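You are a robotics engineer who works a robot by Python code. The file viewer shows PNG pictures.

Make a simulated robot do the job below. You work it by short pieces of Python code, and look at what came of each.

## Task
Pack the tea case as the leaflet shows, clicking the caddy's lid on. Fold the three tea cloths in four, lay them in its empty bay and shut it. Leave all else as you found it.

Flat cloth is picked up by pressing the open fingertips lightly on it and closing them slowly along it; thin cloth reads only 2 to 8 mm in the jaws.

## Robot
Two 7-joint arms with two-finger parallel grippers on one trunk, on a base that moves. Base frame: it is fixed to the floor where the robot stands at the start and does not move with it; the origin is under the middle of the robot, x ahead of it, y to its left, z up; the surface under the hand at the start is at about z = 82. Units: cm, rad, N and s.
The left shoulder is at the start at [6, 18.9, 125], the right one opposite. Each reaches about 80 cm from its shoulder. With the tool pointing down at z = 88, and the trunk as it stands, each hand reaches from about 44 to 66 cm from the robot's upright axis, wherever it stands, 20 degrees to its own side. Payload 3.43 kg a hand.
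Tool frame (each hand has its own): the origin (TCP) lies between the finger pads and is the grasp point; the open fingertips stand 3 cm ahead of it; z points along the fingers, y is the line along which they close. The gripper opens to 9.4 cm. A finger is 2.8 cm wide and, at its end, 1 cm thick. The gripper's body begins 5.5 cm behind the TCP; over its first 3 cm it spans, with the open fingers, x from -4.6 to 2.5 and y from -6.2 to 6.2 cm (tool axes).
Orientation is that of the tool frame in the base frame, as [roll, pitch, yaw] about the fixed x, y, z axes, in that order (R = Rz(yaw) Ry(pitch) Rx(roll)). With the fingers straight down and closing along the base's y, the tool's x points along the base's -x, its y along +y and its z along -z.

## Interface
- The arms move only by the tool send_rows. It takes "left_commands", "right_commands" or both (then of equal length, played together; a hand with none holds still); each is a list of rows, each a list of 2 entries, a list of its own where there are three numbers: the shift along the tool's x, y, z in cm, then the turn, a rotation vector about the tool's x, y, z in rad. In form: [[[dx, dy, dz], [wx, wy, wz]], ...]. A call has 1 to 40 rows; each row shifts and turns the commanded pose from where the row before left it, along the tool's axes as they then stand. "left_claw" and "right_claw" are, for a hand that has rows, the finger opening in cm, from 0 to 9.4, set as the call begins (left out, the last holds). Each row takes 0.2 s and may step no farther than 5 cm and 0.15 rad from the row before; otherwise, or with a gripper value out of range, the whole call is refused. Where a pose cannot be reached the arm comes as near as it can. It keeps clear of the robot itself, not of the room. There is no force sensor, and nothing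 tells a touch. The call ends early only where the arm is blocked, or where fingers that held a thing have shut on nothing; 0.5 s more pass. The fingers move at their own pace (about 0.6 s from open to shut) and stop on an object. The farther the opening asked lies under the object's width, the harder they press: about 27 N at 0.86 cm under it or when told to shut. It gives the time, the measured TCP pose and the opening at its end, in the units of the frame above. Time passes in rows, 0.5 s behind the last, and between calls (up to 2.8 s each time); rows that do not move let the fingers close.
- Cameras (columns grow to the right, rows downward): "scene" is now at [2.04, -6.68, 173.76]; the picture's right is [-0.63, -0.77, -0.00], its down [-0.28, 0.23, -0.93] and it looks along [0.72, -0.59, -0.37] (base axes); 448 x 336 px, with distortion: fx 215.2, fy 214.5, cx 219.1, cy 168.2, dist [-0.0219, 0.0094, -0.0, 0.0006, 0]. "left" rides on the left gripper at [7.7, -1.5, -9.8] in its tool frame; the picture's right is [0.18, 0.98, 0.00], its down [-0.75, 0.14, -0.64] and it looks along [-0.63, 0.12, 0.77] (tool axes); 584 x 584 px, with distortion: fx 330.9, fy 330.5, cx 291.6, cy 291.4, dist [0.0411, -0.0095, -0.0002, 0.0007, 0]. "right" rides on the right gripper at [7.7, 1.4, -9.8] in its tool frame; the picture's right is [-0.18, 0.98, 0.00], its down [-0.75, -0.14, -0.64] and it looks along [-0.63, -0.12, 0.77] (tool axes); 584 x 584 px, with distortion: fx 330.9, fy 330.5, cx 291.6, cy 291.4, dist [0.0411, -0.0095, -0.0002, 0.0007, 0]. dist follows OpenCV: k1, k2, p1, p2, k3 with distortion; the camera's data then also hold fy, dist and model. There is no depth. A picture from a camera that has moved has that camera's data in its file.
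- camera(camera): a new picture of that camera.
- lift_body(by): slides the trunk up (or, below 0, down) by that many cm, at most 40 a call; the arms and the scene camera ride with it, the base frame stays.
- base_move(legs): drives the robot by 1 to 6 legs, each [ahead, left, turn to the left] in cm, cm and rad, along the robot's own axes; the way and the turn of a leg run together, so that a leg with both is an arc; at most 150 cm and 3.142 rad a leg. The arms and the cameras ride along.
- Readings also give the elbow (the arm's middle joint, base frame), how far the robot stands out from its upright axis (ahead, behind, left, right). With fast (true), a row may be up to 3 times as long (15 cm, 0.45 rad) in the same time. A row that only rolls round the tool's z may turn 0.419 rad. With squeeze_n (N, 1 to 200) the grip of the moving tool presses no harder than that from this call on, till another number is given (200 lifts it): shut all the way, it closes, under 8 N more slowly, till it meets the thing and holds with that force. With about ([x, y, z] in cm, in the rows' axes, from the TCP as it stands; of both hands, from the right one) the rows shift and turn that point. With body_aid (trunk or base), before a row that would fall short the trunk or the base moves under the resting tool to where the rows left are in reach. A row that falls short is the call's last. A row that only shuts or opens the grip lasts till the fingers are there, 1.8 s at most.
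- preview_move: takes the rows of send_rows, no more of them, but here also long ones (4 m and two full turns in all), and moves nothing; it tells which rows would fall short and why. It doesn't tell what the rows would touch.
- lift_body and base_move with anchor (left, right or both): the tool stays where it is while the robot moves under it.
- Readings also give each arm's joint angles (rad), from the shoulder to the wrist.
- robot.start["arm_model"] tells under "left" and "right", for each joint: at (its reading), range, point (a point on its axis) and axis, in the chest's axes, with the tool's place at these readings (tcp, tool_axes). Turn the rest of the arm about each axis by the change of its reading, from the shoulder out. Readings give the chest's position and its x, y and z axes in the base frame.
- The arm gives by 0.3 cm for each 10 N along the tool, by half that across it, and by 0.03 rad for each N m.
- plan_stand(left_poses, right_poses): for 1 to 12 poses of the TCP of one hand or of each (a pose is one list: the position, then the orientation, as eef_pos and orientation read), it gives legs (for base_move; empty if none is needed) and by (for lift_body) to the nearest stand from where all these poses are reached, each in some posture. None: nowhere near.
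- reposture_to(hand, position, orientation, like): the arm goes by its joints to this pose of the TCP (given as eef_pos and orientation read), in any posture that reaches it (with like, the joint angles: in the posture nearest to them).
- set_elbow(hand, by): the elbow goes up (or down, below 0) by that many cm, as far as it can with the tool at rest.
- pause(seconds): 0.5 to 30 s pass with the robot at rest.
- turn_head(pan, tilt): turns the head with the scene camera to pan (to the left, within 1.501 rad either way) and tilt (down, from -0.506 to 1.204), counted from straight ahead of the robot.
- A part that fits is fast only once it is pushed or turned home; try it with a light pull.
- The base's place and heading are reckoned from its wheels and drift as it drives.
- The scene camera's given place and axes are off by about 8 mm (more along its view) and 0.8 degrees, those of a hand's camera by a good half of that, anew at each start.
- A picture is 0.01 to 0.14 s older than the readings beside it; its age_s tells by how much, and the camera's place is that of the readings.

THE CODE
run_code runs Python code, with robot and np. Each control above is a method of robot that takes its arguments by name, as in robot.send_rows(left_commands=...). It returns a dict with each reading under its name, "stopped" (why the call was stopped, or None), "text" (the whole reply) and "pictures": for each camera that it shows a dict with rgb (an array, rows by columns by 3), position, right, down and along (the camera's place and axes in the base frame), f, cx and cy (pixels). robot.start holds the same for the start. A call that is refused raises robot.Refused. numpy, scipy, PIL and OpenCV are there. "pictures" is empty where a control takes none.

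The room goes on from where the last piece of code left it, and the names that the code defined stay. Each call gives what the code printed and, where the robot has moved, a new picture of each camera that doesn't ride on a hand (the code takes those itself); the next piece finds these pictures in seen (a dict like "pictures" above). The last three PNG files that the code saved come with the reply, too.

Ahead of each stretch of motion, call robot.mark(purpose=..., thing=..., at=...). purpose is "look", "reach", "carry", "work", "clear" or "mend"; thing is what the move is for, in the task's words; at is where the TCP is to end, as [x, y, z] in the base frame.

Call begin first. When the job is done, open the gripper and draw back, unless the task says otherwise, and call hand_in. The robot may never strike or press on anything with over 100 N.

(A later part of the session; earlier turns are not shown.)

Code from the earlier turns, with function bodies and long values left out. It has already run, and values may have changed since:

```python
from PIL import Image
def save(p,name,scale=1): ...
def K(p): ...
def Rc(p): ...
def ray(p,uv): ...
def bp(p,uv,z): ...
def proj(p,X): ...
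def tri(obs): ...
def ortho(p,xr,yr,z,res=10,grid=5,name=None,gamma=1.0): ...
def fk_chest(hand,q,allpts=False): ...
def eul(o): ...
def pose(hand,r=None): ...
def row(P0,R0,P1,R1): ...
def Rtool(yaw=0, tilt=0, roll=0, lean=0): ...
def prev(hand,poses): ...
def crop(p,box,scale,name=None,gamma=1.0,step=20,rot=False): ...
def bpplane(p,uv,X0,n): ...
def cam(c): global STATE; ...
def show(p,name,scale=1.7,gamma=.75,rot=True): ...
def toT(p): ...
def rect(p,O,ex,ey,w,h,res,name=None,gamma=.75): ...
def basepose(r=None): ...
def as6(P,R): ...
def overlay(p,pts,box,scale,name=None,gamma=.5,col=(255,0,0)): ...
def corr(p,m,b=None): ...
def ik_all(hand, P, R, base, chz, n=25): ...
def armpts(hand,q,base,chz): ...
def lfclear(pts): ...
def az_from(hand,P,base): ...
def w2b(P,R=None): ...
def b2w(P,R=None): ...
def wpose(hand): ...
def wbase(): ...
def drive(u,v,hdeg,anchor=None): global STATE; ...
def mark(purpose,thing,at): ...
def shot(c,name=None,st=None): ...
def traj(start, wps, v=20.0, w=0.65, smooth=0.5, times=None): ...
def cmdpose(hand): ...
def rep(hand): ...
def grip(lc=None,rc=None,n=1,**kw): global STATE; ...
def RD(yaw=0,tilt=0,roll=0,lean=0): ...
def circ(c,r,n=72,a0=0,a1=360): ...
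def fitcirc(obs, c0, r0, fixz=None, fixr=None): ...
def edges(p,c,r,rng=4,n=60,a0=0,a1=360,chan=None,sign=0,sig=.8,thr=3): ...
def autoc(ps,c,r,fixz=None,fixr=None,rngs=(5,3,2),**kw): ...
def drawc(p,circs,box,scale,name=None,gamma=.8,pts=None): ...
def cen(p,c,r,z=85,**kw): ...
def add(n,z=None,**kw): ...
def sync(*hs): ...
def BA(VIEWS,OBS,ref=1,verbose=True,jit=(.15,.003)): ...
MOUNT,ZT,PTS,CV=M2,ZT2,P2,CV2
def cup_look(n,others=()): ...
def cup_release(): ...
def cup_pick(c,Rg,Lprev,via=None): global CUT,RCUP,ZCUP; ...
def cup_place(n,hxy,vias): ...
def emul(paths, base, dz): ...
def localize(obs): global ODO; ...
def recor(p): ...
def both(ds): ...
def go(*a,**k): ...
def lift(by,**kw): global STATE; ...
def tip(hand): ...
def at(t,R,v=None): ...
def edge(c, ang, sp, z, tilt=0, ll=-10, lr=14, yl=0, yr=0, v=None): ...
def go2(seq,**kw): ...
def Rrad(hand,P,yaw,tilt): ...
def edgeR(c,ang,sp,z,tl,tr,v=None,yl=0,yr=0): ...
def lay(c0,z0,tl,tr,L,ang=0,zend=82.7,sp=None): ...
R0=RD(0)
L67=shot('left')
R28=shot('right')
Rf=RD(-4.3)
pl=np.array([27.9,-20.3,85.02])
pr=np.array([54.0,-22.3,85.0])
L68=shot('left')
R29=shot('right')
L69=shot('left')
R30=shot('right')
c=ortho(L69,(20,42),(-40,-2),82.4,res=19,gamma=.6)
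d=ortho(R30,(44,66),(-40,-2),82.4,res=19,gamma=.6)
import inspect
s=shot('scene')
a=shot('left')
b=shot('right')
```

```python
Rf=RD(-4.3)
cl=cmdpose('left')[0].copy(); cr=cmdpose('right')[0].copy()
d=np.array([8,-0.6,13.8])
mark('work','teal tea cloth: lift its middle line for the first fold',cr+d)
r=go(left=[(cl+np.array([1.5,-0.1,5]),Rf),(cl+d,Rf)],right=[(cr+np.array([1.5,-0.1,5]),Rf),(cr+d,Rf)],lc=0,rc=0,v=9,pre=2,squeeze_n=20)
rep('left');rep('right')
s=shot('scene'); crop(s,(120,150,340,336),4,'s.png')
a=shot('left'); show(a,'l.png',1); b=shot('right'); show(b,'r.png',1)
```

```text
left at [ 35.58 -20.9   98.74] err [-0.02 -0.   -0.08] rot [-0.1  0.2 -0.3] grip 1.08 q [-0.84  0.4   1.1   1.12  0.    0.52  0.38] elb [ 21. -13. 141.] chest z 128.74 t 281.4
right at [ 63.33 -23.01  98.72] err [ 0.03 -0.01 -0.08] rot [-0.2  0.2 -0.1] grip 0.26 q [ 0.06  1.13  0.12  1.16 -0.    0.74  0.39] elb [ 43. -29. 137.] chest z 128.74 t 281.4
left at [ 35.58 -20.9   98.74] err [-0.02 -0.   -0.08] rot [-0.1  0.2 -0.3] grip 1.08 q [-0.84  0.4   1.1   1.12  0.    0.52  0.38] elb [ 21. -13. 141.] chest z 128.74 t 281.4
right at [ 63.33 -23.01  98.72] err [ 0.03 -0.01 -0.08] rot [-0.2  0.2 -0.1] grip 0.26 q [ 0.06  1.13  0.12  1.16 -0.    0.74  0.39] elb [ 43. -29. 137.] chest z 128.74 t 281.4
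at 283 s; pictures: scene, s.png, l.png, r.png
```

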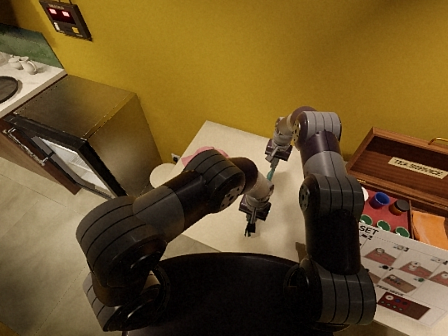

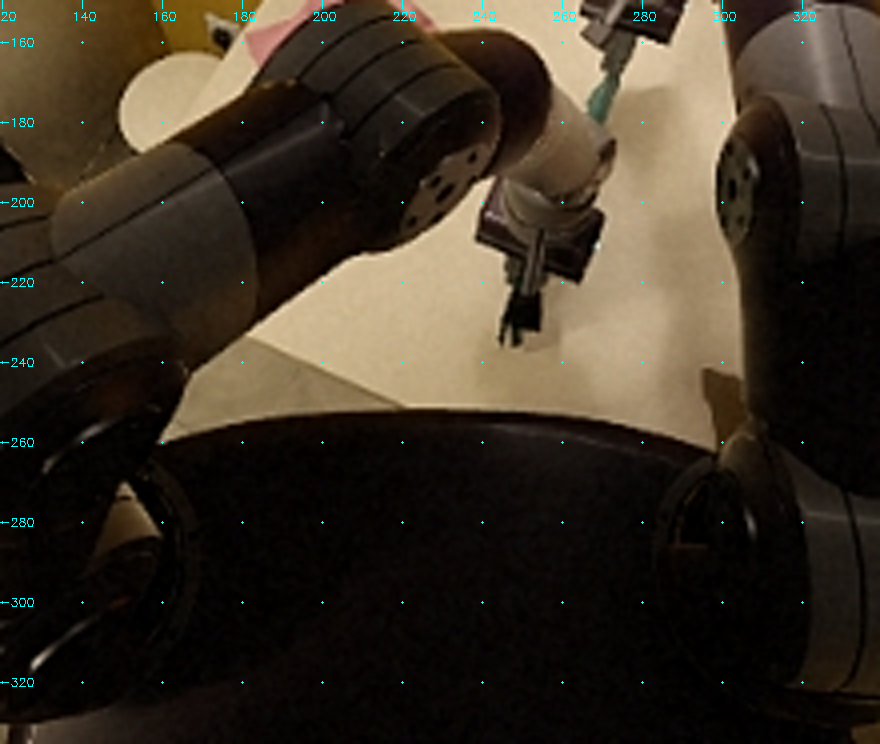

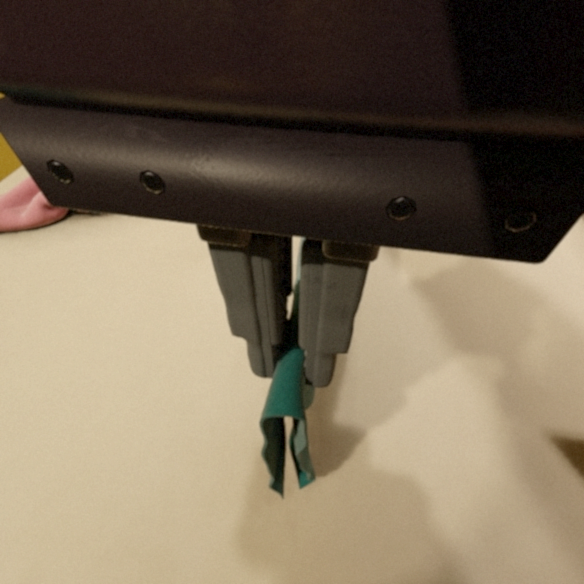

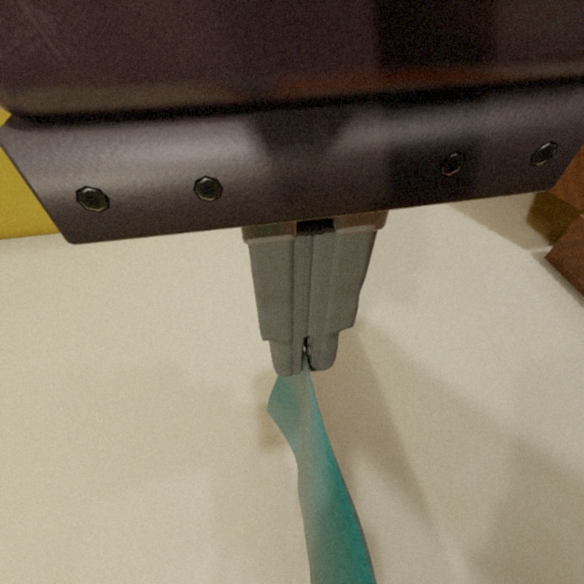

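```python
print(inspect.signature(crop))
from PIL import Image
def zoom(v,box,sc,name,gamma=1.0):
    im=np.rot90(v['rgb'],2)
    x0,y0,x1,y1=box
    c=im[y0:y1,x0:x1].astype(float)/255
    c=(c**gamma*255).astype(np.uint8)
    Image.fromarray(c).resize(((x1-x0)*sc,(y1-y0)*sc),Image.BICUBIC).save(name)
zoom(b,(220,330,420,584),4,'r.png',0.8)
zoom(a,(220,330,380,520),5,'l.png',0.6)
for P in [(63.3+3,-23,95.7),(66.3,-23,83),(66.3,-21,83),(60,-23,83),(55,-22.5,83),(50,-22,83)]:
    print(P, 583-np.array(proj(b,np.array(P))).ravel())
```

```text
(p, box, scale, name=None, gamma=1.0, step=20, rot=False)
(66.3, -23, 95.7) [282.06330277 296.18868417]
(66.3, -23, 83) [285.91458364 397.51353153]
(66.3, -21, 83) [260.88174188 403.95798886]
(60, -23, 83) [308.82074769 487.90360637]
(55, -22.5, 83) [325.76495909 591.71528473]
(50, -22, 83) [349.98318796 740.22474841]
at 283 s; pictures: r.png, l.png
```

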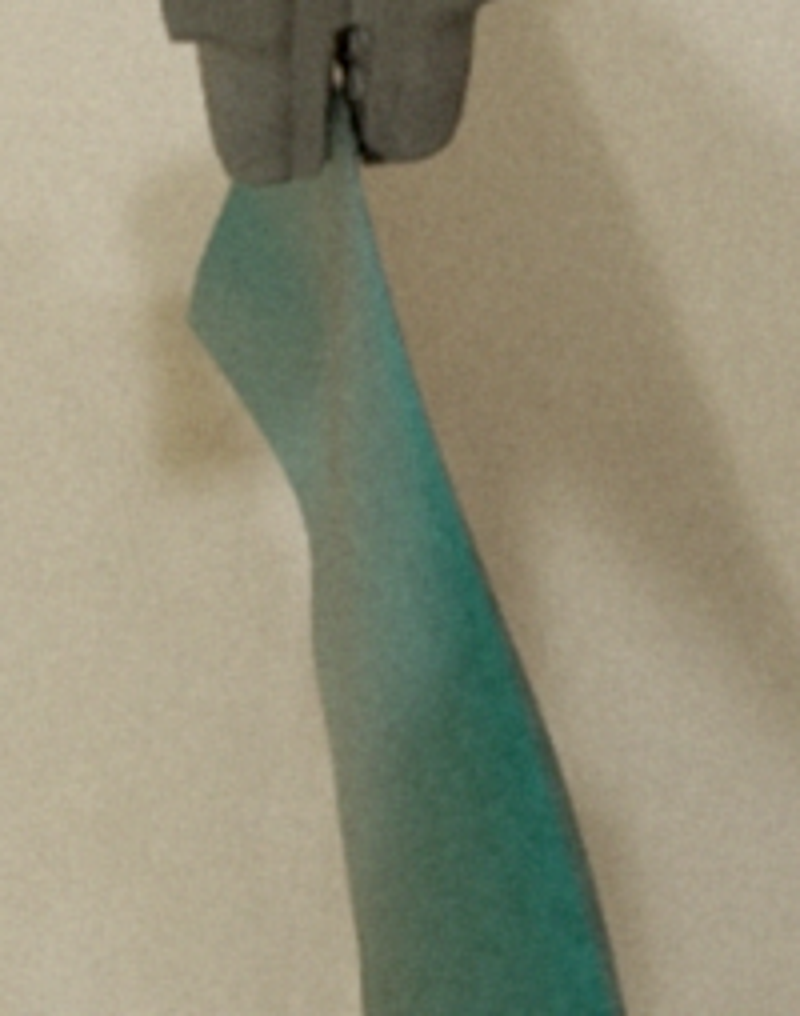

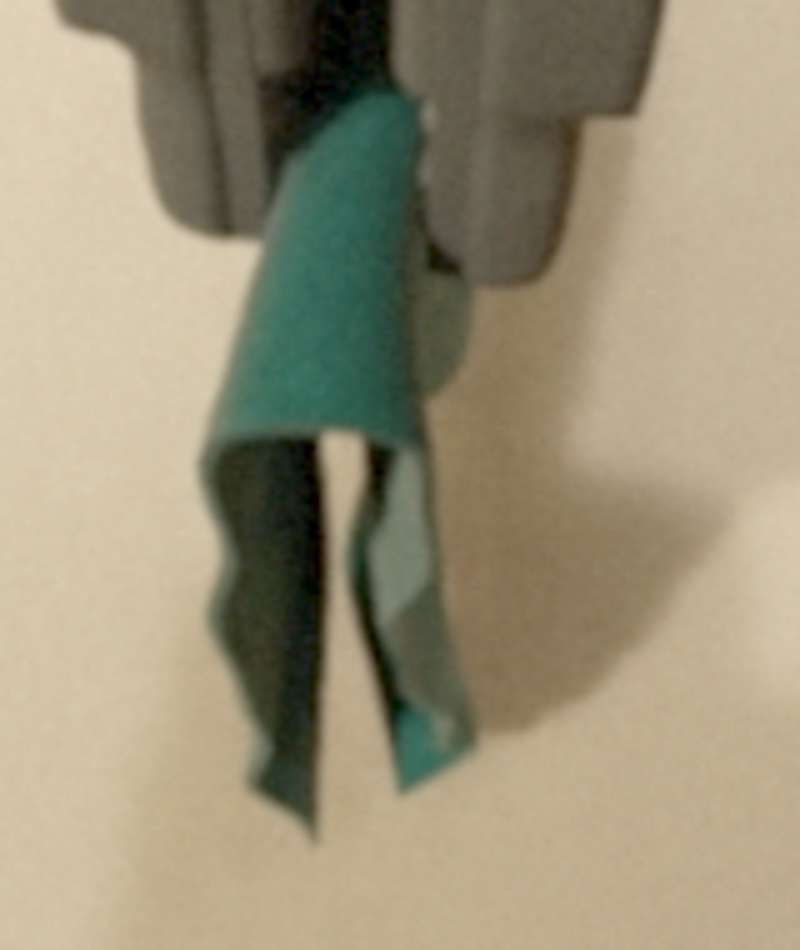

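```python
cl=cmdpose('left')[0].copy(); cr=cmdpose('right')[0].copy()
n=np.array([np.sin(np.radians(-4.3)),-np.cos(np.radians(-4.3)),0])  # to the right
print(n)
def wp(c): return [(np.array([*(c+n*l)[:2],z]),Rf) for l,z in ((3,96),(11,88.2),(14.2,86.1))]
print(go(left=wp(cl),right=wp(cr),v=8,dry=True))
mark('work','teal tea cloth: lay the doubled cloth down (first fold)',wp(cr)[-1][0])
r=go(left=wp(cl),right=wp(cr),v=8)
rep('left');rep('right')
s=shot('scene'); crop(s,(170,120,390,300),4,'s.png')
a=shot('left'); show(a,'l.png',1); b=shot('right'); show(b,'r.png',1)
```

```text
[-0.07497873 -0.99718513  0.        ]
PREVIEW 15 rows: every row is in reach
False
left at [ 34.41 -35.11  86.1 ] err [-0.12 -0.05 -0.  ] rot [-0.4  0.1 -0.1] grip 1.08 q [-1.12  1.11  0.79  0.65  0.01  0.58  0.67] elb [ 21. -23. 127.] chest z 128.74 t 286.5
right at [ 62.17 -37.23  86.11] err [-0.06 -0.07  0.01] rot [-0.2  0.1 -0. ] grip 0.26 q [ 0.34  1.36  0.2   1.06 -0.01  0.51  0.12] elb [ 46. -38. 129.] chest z 128.74 t 286.5
left at [ 34.41 -35.11  86.1 ] err [-0.12 -0.05 -0.  ] rot [-0.4  0.1 -0.1] grip 1.08 q [-1.12  1.11  0.79  0.65  0.01  0.58  0.67] elb [ 21. -23. 127.] chest z 128.74 t 286.5
right at [ 62.17 -37.23  86.11] err [-0.06 -0.07  0.01] rot [-0.2  0.1 -0. ] grip 0.26 q [ 0.34  1.36  0.2   1.06 -0.01  0.51  0.12] elb [ 46. -38. 129.] chest z 128.74 t 286.5
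at 287 s; pictures: scene, s.png, l.png, r.png
```

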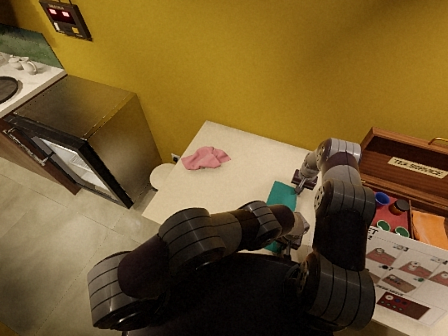

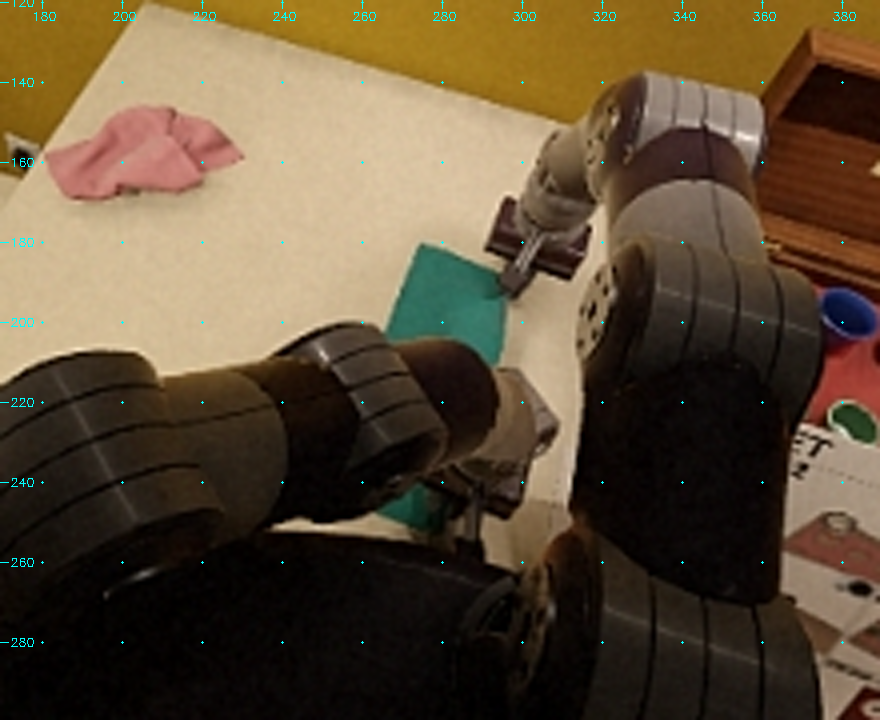

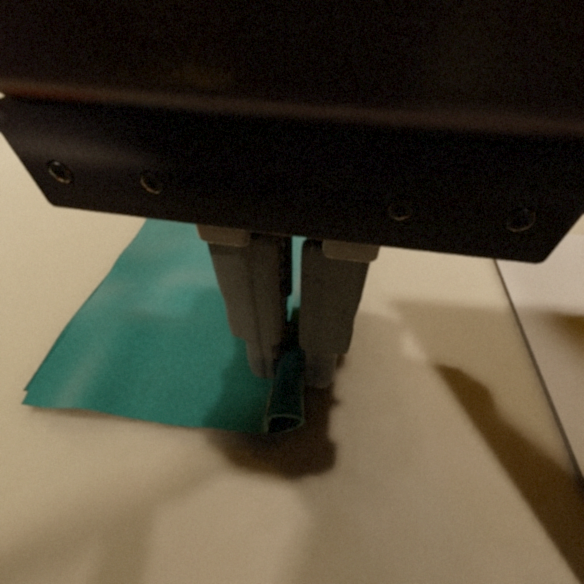

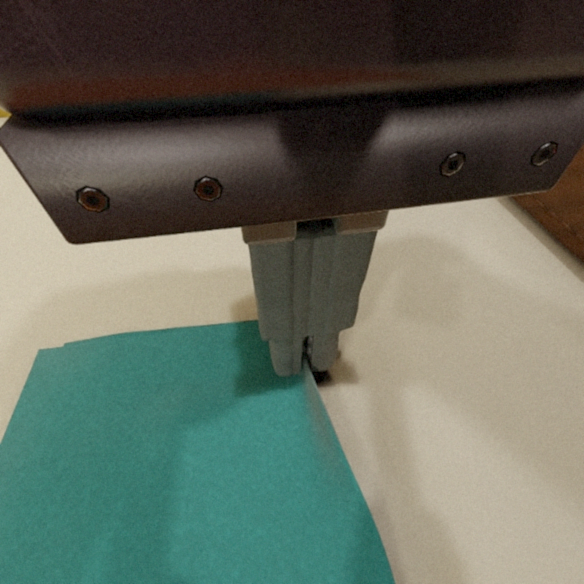

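```python
zoom(b,(0,290,200,450),5,'r.png',0.9)
zoom(a,(0,320,160,440),6,'l.png',0.7)
ortho(b,(50,72),(-42,-18),82.6,res=30,grid=2,name='o.png')
```

```text
at 287 s; pictures: r.png, l.png, o.png
```

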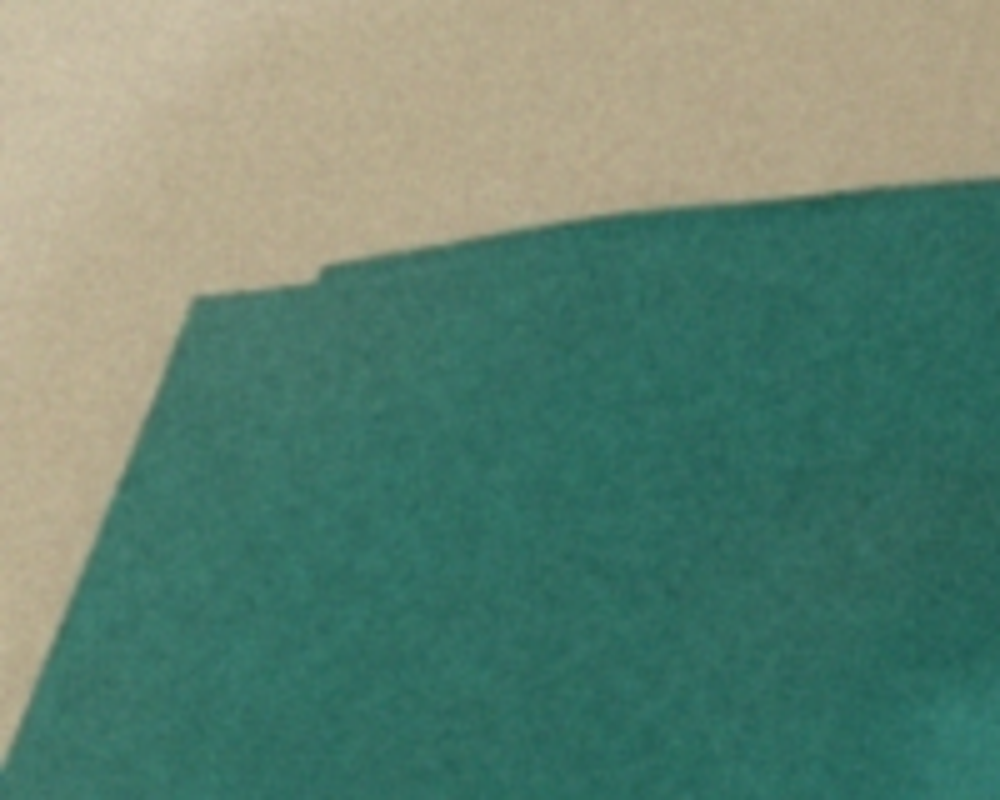

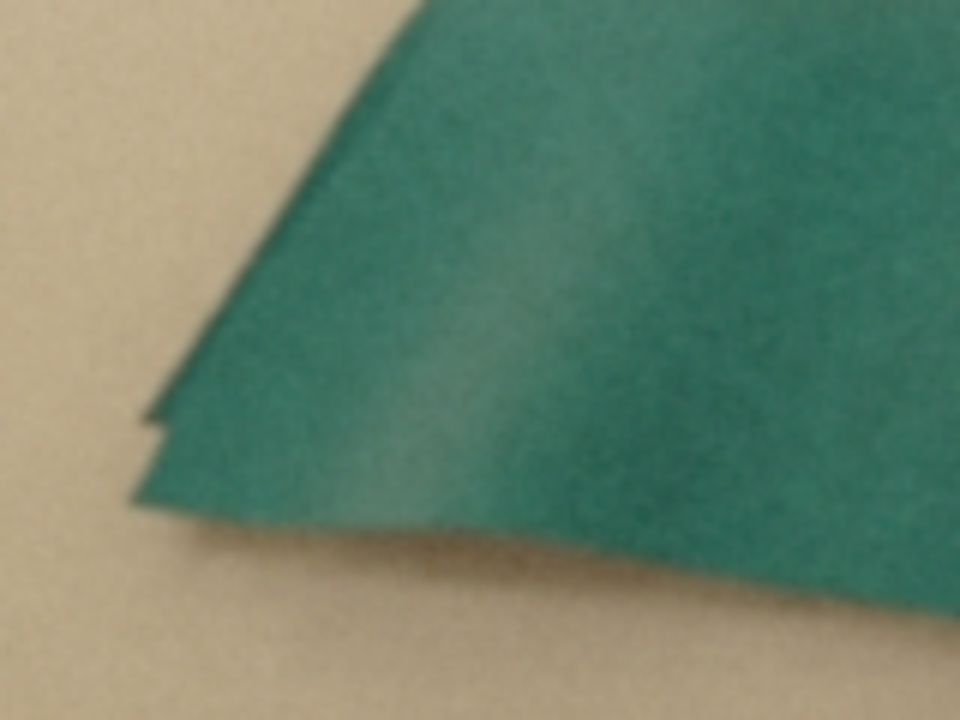

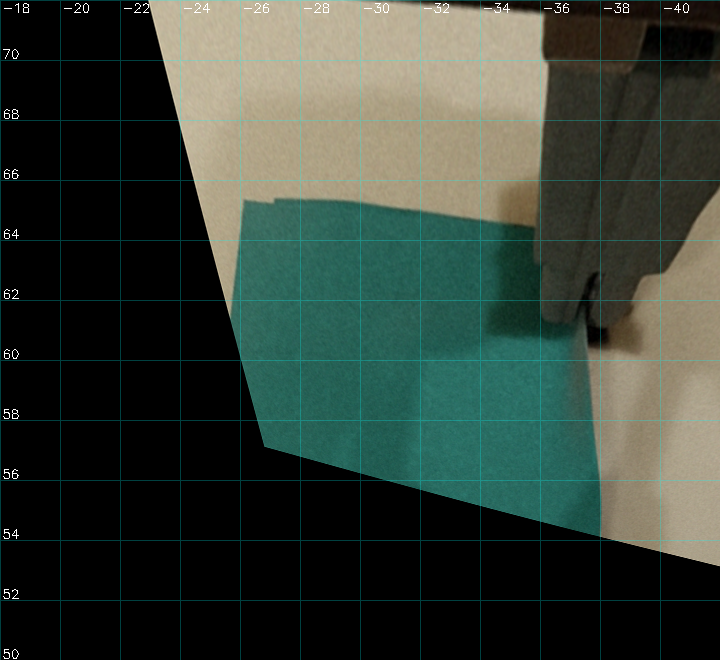

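```python
cl=cmdpose('left')[0].copy(); cr=cmdpose('right')[0].copy()
mark('clear','teal tea cloth: let go of the crease',cr+n*2+[0,0,5])
grip(3.0,3.0,squeeze_n=20)
Lp=[(cl+n*1.6+[0,0,1.5],Rf),(cl+n*1.6+[0,0,7],Rf),(np.array([33,-15,101]),RD(5)),(np.array([30,10,104]),RD(21))]
Rp=[(cr+n*1.6+[0,0,1.5],Rf),(cr+n*1.6+[0,0,7],Rf),(np.array([56,-36,98]),RD(35)),(np.array([48.3,-30.5,97]),RD(86))]
print(go(left=Lp,right=Rp,v=16,dry=True))
r=go(left=Lp[:2],right=Rp[:2],v=10)
mark('reach','teal tea cloth: centre of the strip',[48.3,-30.5,97])
r=go(left=Lp[2:],right=Rp[2:],v=20,rc=5.5)
rep('left');rep('right')
s=shot('scene'); b=shot('right')
ortho(s,(24,72),(-50,-14),82.5,res=18,grid=4,name='s.png')
ortho(b,(24,72),(-50,-14),82.5,res=18,grid=4,name='o.png'); show(b,'r.png',1)
```

```text
left at [ 34.41 -35.12  86.1 ] err [-0.13 -0.06 -0.  ] rot [-0.4  0.3 -0.1] grip 2.97 q [-1.12  1.11  0.79  0.65  0.01  0.58  0.67] elb [ 21. -23. 127.] chest z 128.74 t 287.2
right at [ 62.16 -37.23  86.14] err [-0.07 -0.07  0.04] rot [-0.2  0.2 -0. ] grip 2.97 q [ 0.34  1.36  0.2   1.07 -0.01  0.51  0.12] elb [ 46. -38. 129.] chest z 128.74 t 287.2
PREVIEW 20 rows: every row is in reach
False
left at [ 34.27 -36.72  93.14] err [-0.15 -0.07  0.04] rot [-0.4  0.1 -0.1] grip 2.97 q [-1.15  0.89  0.86  0.72  0.01  0.67  0.7 ] elb [ 20. -23. 133.] chest z 128.96 t 289.0
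right at [ 61.99 -38.78  93.14] err [-0.13 -0.02  0.04] rot [-0.2  0.2 -0. ] grip 2.97 q [ 0.37  1.14  0.23  1.23 -0.01  0.54  0.09] elb [ 45. -38. 135.] chest z 128.96 t 289.0
left at [ 30.11  10.08 103.75] err [ 0.11  0.08 -0.25] rot [-0.3  0.  -0.5] grip 2.97 q [ 0.06  0.03  1.21  1.42  0.01  0.48 -0.08] elb [ 16.   4. 147.] chest z 129.06 t 293.0
right at [ 48.22 -30.47  96.96] err [-0.08  0.03 -0.04] rot [-0.3 -0.1 -0.4] grip 5.46 q [ 0.13  0.72  0.47  1.77 -0.04  0.17 -1.22] elb [ 40. -32. 144.] chest z 129.06 t 293.0
left at [ 30.11  10.08 103.75] err [ 0.11  0.08 -0.25] rot [-0.3  0.  -0.5] grip 2.97 q [ 0.06  0.03  1.21  1.42  0.01  0.48 -0.08] elb [ 16.   4. 147.] chest z 129.06 t 293.0
right at [ 48.22 -30.47  96.96] err [-0.08  0.03 -0.04] rot [-0.3 -0.1 -0.4] grip 5.46 q [ 0.13  0.72  0.47  1.77 -0.04  0.17 -1.22] elb [ 40. -32. 144.] chest z 129.06 t 293.0
at 293 s; pictures: scene, s.png, o.png, r.png
```

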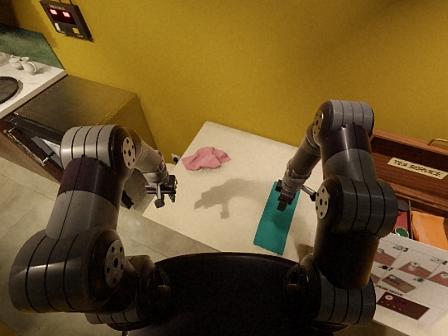

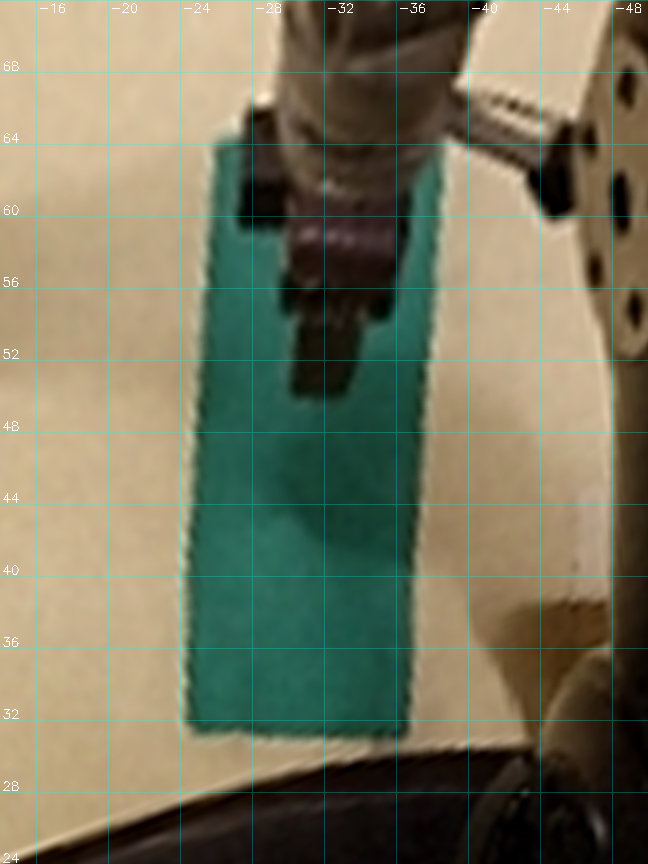

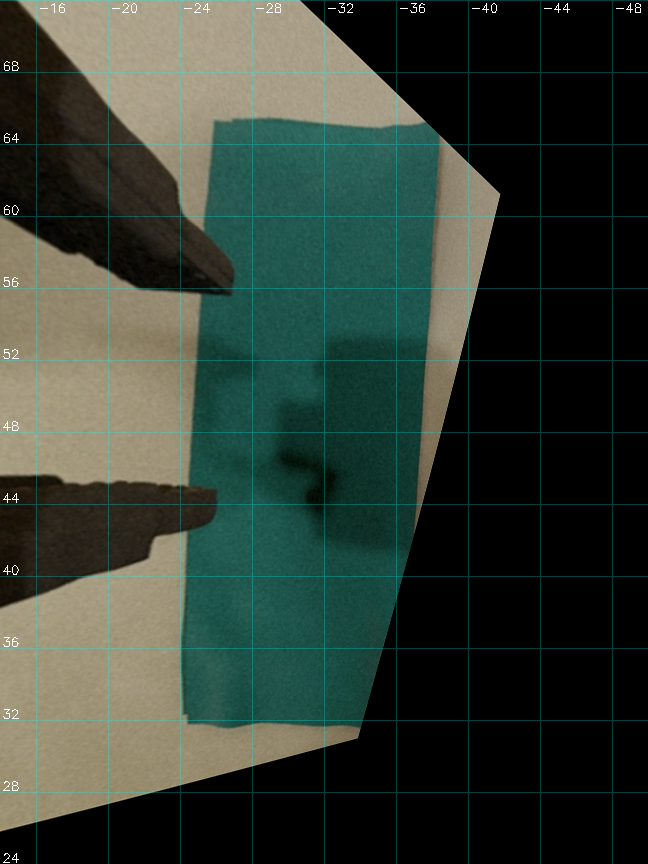

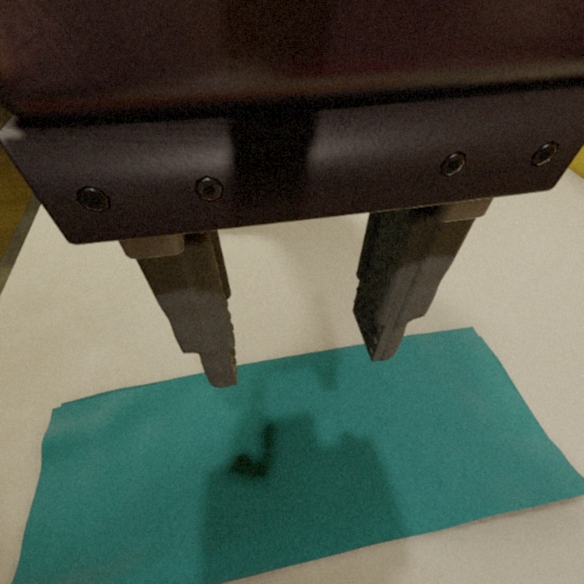

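```python
Rg=RD(86.7)
pc=np.array([48.45,-31.1,85.05])
mark('reach','teal tea cloth: pinch the strip centre',pc)
go(right=[(pc+[0,0,2.5],Rg,14),(pc,Rg,4)],rc=5.5)
rep('right')
mark('work','teal tea cloth: second fold',[48.45,-31.1,104.5])
grip(rc=0,squeeze_n=7.5)
b=shot('right'); show(b,'r.png',1)
```

```text
right at [ 48.37 -31.14  85.26] err [-0.08 -0.04  0.21] rot [-0.2 -0.3 -0.2] grip 5.46 q [ 0.15  1.04  0.58  1.46 -0.08  0.06 -1.22] elb [ 43. -32. 133.] chest z 128.77 t 295.1
right at [ 48.37 -31.14  85.26] err [-0.08 -0.04  0.21] rot [-0.2 -0.3 -0.2] grip 5.46 q [ 0.15  1.04  0.58  1.46 -0.08  0.06 -1.22] elb [ 43. -32. 133.] chest z 128.77 t 295.1
right at [ 48.39 -31.1   85.26] err [-0.06  0.    0.21] rot [-0.3 -0.2 -0. ] grip 1.23 q [ 0.15  1.04  0.58  1.45 -0.1   0.07 -1.2 ] elb [ 43. -32. 133.] chest z 128.76 t 298.7
at 299 s; pictures: scene, r.png
```

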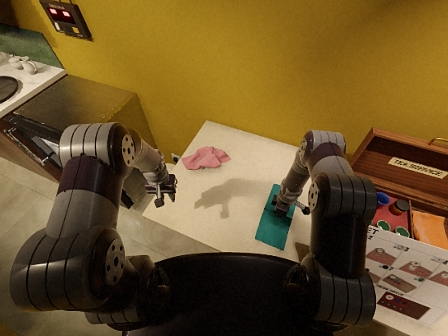

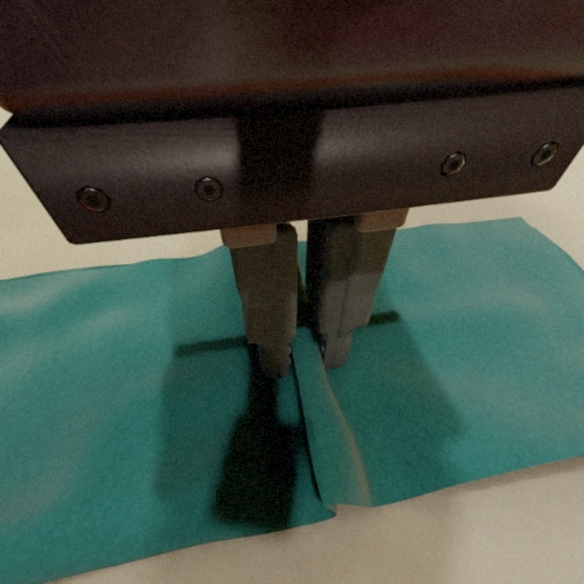

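```python
s=shot('scene')
ortho(s,(24,72),(-46,-18),82.5,res=18,grid=4,name='s.png')
ortho(b,(34,70),(-42,-20),82.5,res=24,grid=2,name='o.png')
print(go(right=[(np.array([48.45,-31.1,104.5]),Rg),(np.array([48.45,-31.1,111]),RD(98))],v=10,dry=True))
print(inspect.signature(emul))
```

```text
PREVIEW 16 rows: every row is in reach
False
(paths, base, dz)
at 299 s; pictures: scene, s.png, o.png
```

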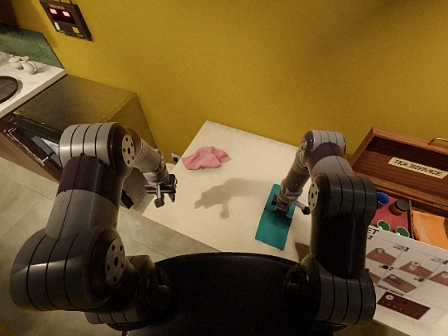

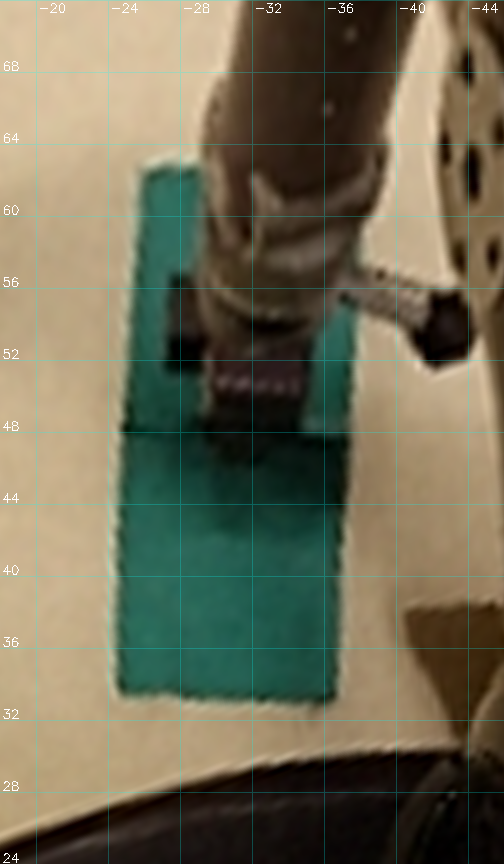

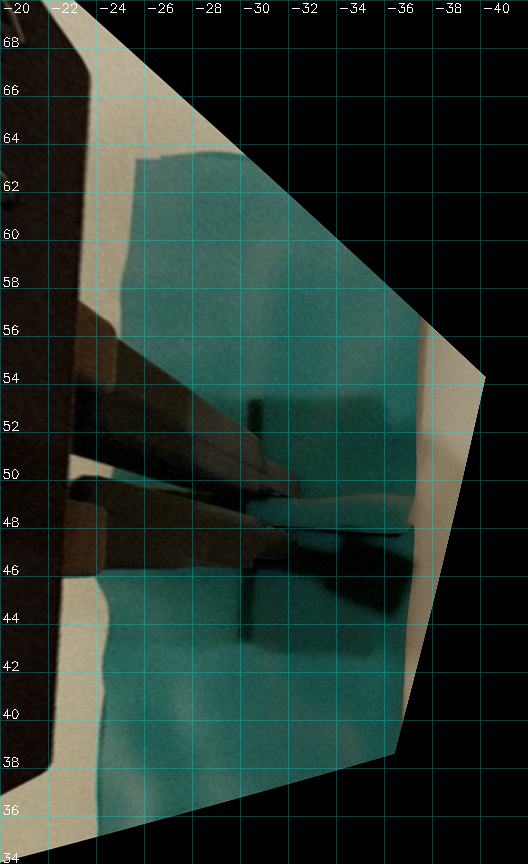

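```python
mark('carry','teal tea cloth: lift it folded in four',[48.45,-31.1,111])
r=go(right=[(np.array([48.45,-31.1,104.5]),Rg),(np.array([49.5,-31.1,111]),RD(96))],v=10,rc=0,squeeze_n=20,pre=1)
rep('right')
s=shot('scene'); crop(s,(220,130,360,260),6,'s.png')
b=shot('right'); show(b,'r.png',1); a=shot('left'); show(a,'l.png',1)
```

```text
right at [ 49.41 -30.99 111.02] err [-0.09  0.11  0.02] rot [-0.4 -0.4 -0.5] grip 1.1 q [ 0.15  0.36  0.4   1.86 -0.02  0.52 -1.44] elb [ 33. -34. 153.] chest z 129.1 t 302.4
right at [ 49.41 -30.99 111.02] err [-0.09  0.11  0.02] rot [-0.4 -0.4 -0.5] grip 1.1 q [ 0.15  0.36  0.4   1.86 -0.02  0.52 -1.44] elb [ 33. -34. 153.] chest z 129.1 t 302.4
at 304 s; pictures: scene, s.png, r.png, l.png
```

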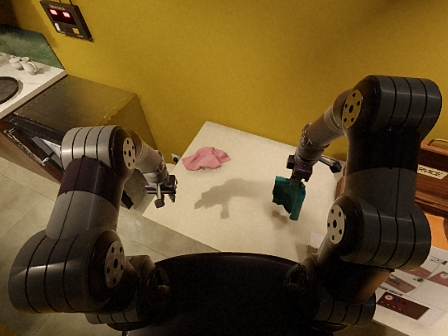

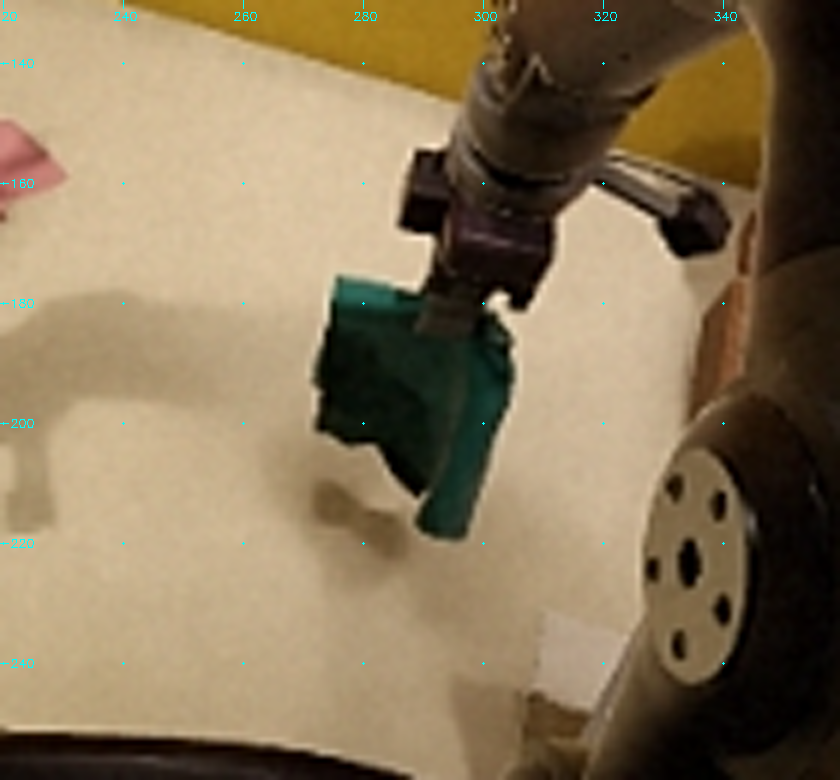

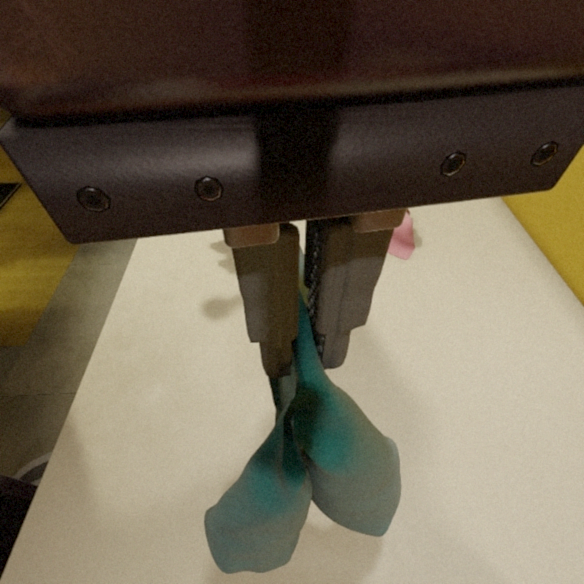

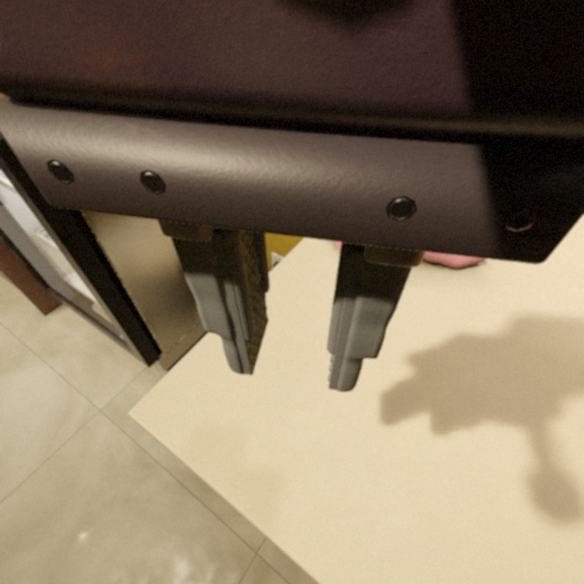

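```python
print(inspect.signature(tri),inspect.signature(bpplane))
# lowest points, right camera (rotated px) vs. scene
def R180(uv): return (583-uv[0],583-uv[1])
try:
    print(tri([(s,(294,219)),(b,R180((250,572)))]))
except Exception as e: print(e)
for u in (44,46,48):
    for uv in ((294,219),(273,201),(289,211)):
        o=s['position'] if 'position' in s else None
        print(u,uv,bpplane(s,uv,np.array([u,0,0]),np.array([1,0,0])))
print({k:np.round(v,1) for k,v in PTS.items()})
```

```text
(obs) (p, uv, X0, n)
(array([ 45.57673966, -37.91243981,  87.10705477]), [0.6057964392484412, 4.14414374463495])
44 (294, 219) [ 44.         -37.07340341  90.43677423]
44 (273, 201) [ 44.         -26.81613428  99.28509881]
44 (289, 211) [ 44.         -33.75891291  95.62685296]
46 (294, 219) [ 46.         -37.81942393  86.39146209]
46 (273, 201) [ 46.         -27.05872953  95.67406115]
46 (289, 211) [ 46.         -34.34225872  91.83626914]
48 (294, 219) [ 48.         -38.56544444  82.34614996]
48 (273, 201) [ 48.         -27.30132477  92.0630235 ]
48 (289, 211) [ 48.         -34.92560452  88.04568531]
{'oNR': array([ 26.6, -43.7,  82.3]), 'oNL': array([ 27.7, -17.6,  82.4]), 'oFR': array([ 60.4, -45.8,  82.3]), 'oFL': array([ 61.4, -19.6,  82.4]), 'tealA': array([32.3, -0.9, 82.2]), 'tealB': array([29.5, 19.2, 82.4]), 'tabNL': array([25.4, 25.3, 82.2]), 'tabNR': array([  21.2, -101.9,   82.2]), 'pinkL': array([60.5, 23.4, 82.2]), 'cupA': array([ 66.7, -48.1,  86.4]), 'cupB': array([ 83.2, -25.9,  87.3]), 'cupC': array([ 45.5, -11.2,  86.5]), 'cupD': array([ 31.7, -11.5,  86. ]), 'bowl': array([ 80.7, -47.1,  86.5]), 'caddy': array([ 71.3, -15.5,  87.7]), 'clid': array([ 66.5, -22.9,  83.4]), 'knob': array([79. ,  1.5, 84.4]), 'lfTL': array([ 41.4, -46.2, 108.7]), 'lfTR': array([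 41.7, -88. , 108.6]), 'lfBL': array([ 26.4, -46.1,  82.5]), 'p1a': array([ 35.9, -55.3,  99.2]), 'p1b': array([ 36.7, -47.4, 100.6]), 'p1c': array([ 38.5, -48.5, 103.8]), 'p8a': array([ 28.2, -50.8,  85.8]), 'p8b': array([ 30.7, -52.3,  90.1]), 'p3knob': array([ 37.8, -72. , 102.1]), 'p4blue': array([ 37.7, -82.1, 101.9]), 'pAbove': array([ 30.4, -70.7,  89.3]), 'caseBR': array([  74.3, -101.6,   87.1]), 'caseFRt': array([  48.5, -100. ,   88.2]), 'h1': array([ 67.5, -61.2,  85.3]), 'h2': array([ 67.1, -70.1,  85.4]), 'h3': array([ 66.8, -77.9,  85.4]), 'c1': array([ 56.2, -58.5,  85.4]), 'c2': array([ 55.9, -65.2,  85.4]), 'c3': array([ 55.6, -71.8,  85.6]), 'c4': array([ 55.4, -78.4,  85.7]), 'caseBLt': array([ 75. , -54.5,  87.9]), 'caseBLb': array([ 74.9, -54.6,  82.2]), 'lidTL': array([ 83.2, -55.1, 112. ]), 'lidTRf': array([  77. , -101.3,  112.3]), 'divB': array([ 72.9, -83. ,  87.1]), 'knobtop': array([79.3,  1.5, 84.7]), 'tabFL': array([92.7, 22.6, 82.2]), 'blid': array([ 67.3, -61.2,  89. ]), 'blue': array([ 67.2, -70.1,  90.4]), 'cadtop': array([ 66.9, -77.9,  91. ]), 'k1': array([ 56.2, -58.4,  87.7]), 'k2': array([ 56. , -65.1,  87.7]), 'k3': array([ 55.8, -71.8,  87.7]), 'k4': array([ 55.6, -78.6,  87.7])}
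at 304 s; pictures: none, as the robot has not moved
```

```python
mark('carry','teal tea cloth: to the empty bay',[61,-70.6,113.5])
r=go(right=[(np.array([48.7,-31.1,113.5]),RD(100))],v=10)
r=drive(20.5,-46,0)
print(wbase()); rep('right'); rep('left')
s=shot('scene'); crop(s,(180,100,448,336),4,'s.png')
b=shot('right'); show(b,'r.png',1); a=shot('left'); show(a,'l.png',1)
```

```text
right at [ 48.66 -30.97 113.44] err [-0.04  0.13 -0.06] rot [-0.3  0.3 -0.3] grip 1.1 q [ 0.15  0.3   0.38  1.88 -0.01  0.59 -1.51] elb [ 31. -35. 155.] chest z 129.1 t 305.5
drive [ 14.3 -26.1] -0.369 stopped None took 2.8 base [ 20.44 -46.64] -0.69
[ 2.04351457e+01 -4.66379415e+01 -1.20457137e-02]
right at [ 61.34 -71.42 113.45] grip 1.1 q [ 0.15  0.3   0.37  1.88 -0.01  0.59 -1.51] elb [ 44. -68. 155.] chest z 129.09 t 308.3
left at [ 59.3  -26.42 103.75] grip 2.97 q [ 0.06  0.03  1.22  1.41  0.01  0.48 -0.08] elb [ 44. -27. 147.] chest z 129.09 t 308.3
at 311 s; pictures: scene, s.png, r.png, l.png
```

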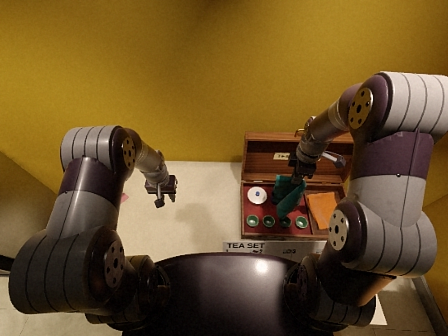

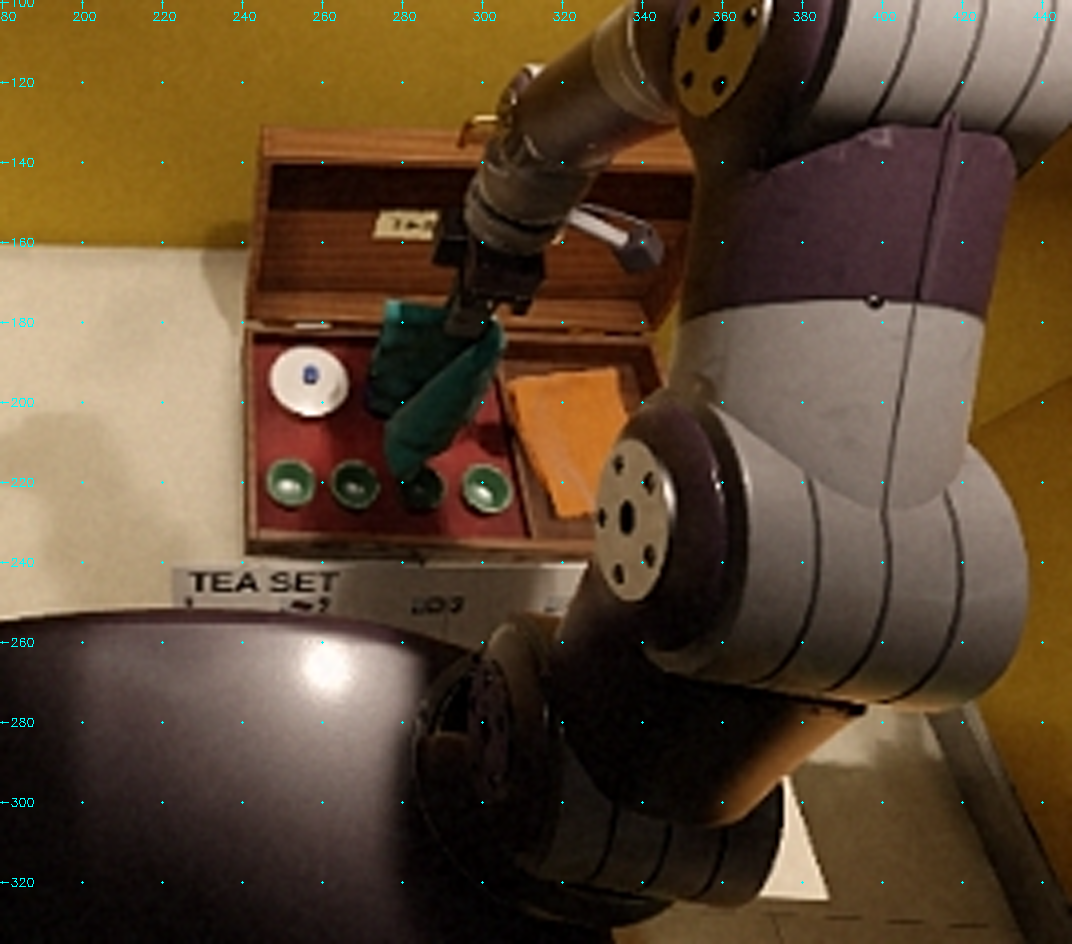

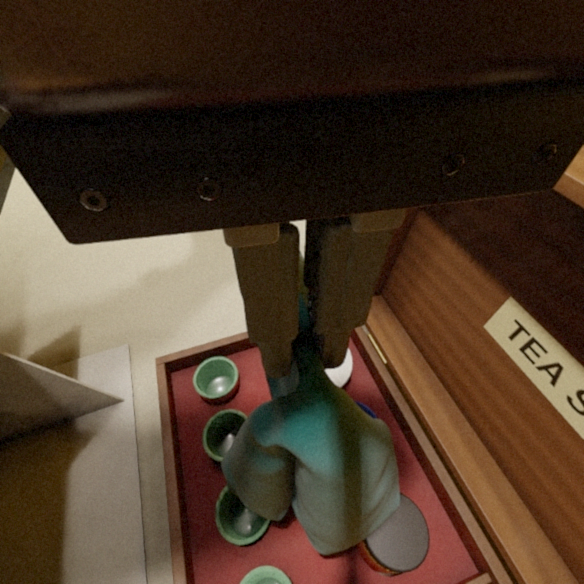

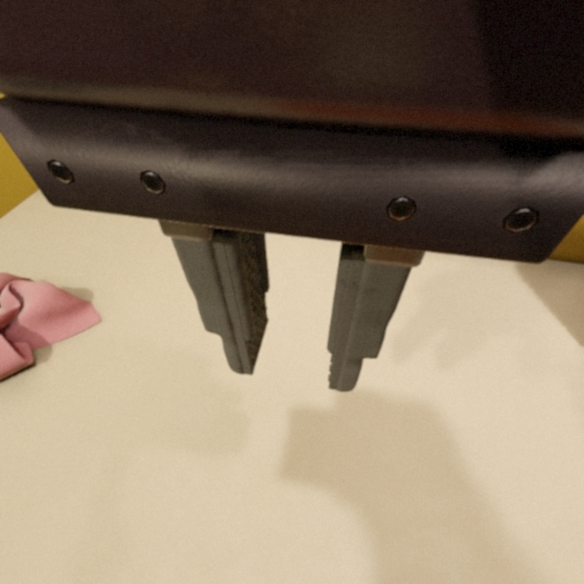

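```python
print(localize([(s,{'lfTL':(222.3,241.3),'lidTL':(244.5,131.2),'blid':(256.8,193.0),'k1':(251.8,220.0),'k2':(268,220.5),'k4':(301,221.5)}),(b,{'k1':R180((216,378)),'k3':R180((243,517))})]))
s=recor(s) or s; b=recor(b) or b
print(wbase(), wpose('right')[0], cmdpose('right')[0])
ortho(s,(44,80),(-106,-50),85,res=18,grid=4,name='o.png',gamma=0.8)
zoom(b,(180,300,440,584),3,'r.png',0.8)
crop(s,(255,160,325,230),12,'s.png',0.6)
```

```text
ODO [-0.14  1.07] -0.2 rms 1.75 base [ 20.31 -46.23   0.  ]
None
[ 2.03105225e+01 -4.62259682e+01  9.41880974e-04] [ 61.53052378 -70.47972024 113.45      ] [ 61.53052378 -70.47972024 113.45      ]
at 311 s; pictures: o.png, r.png, s.png
```

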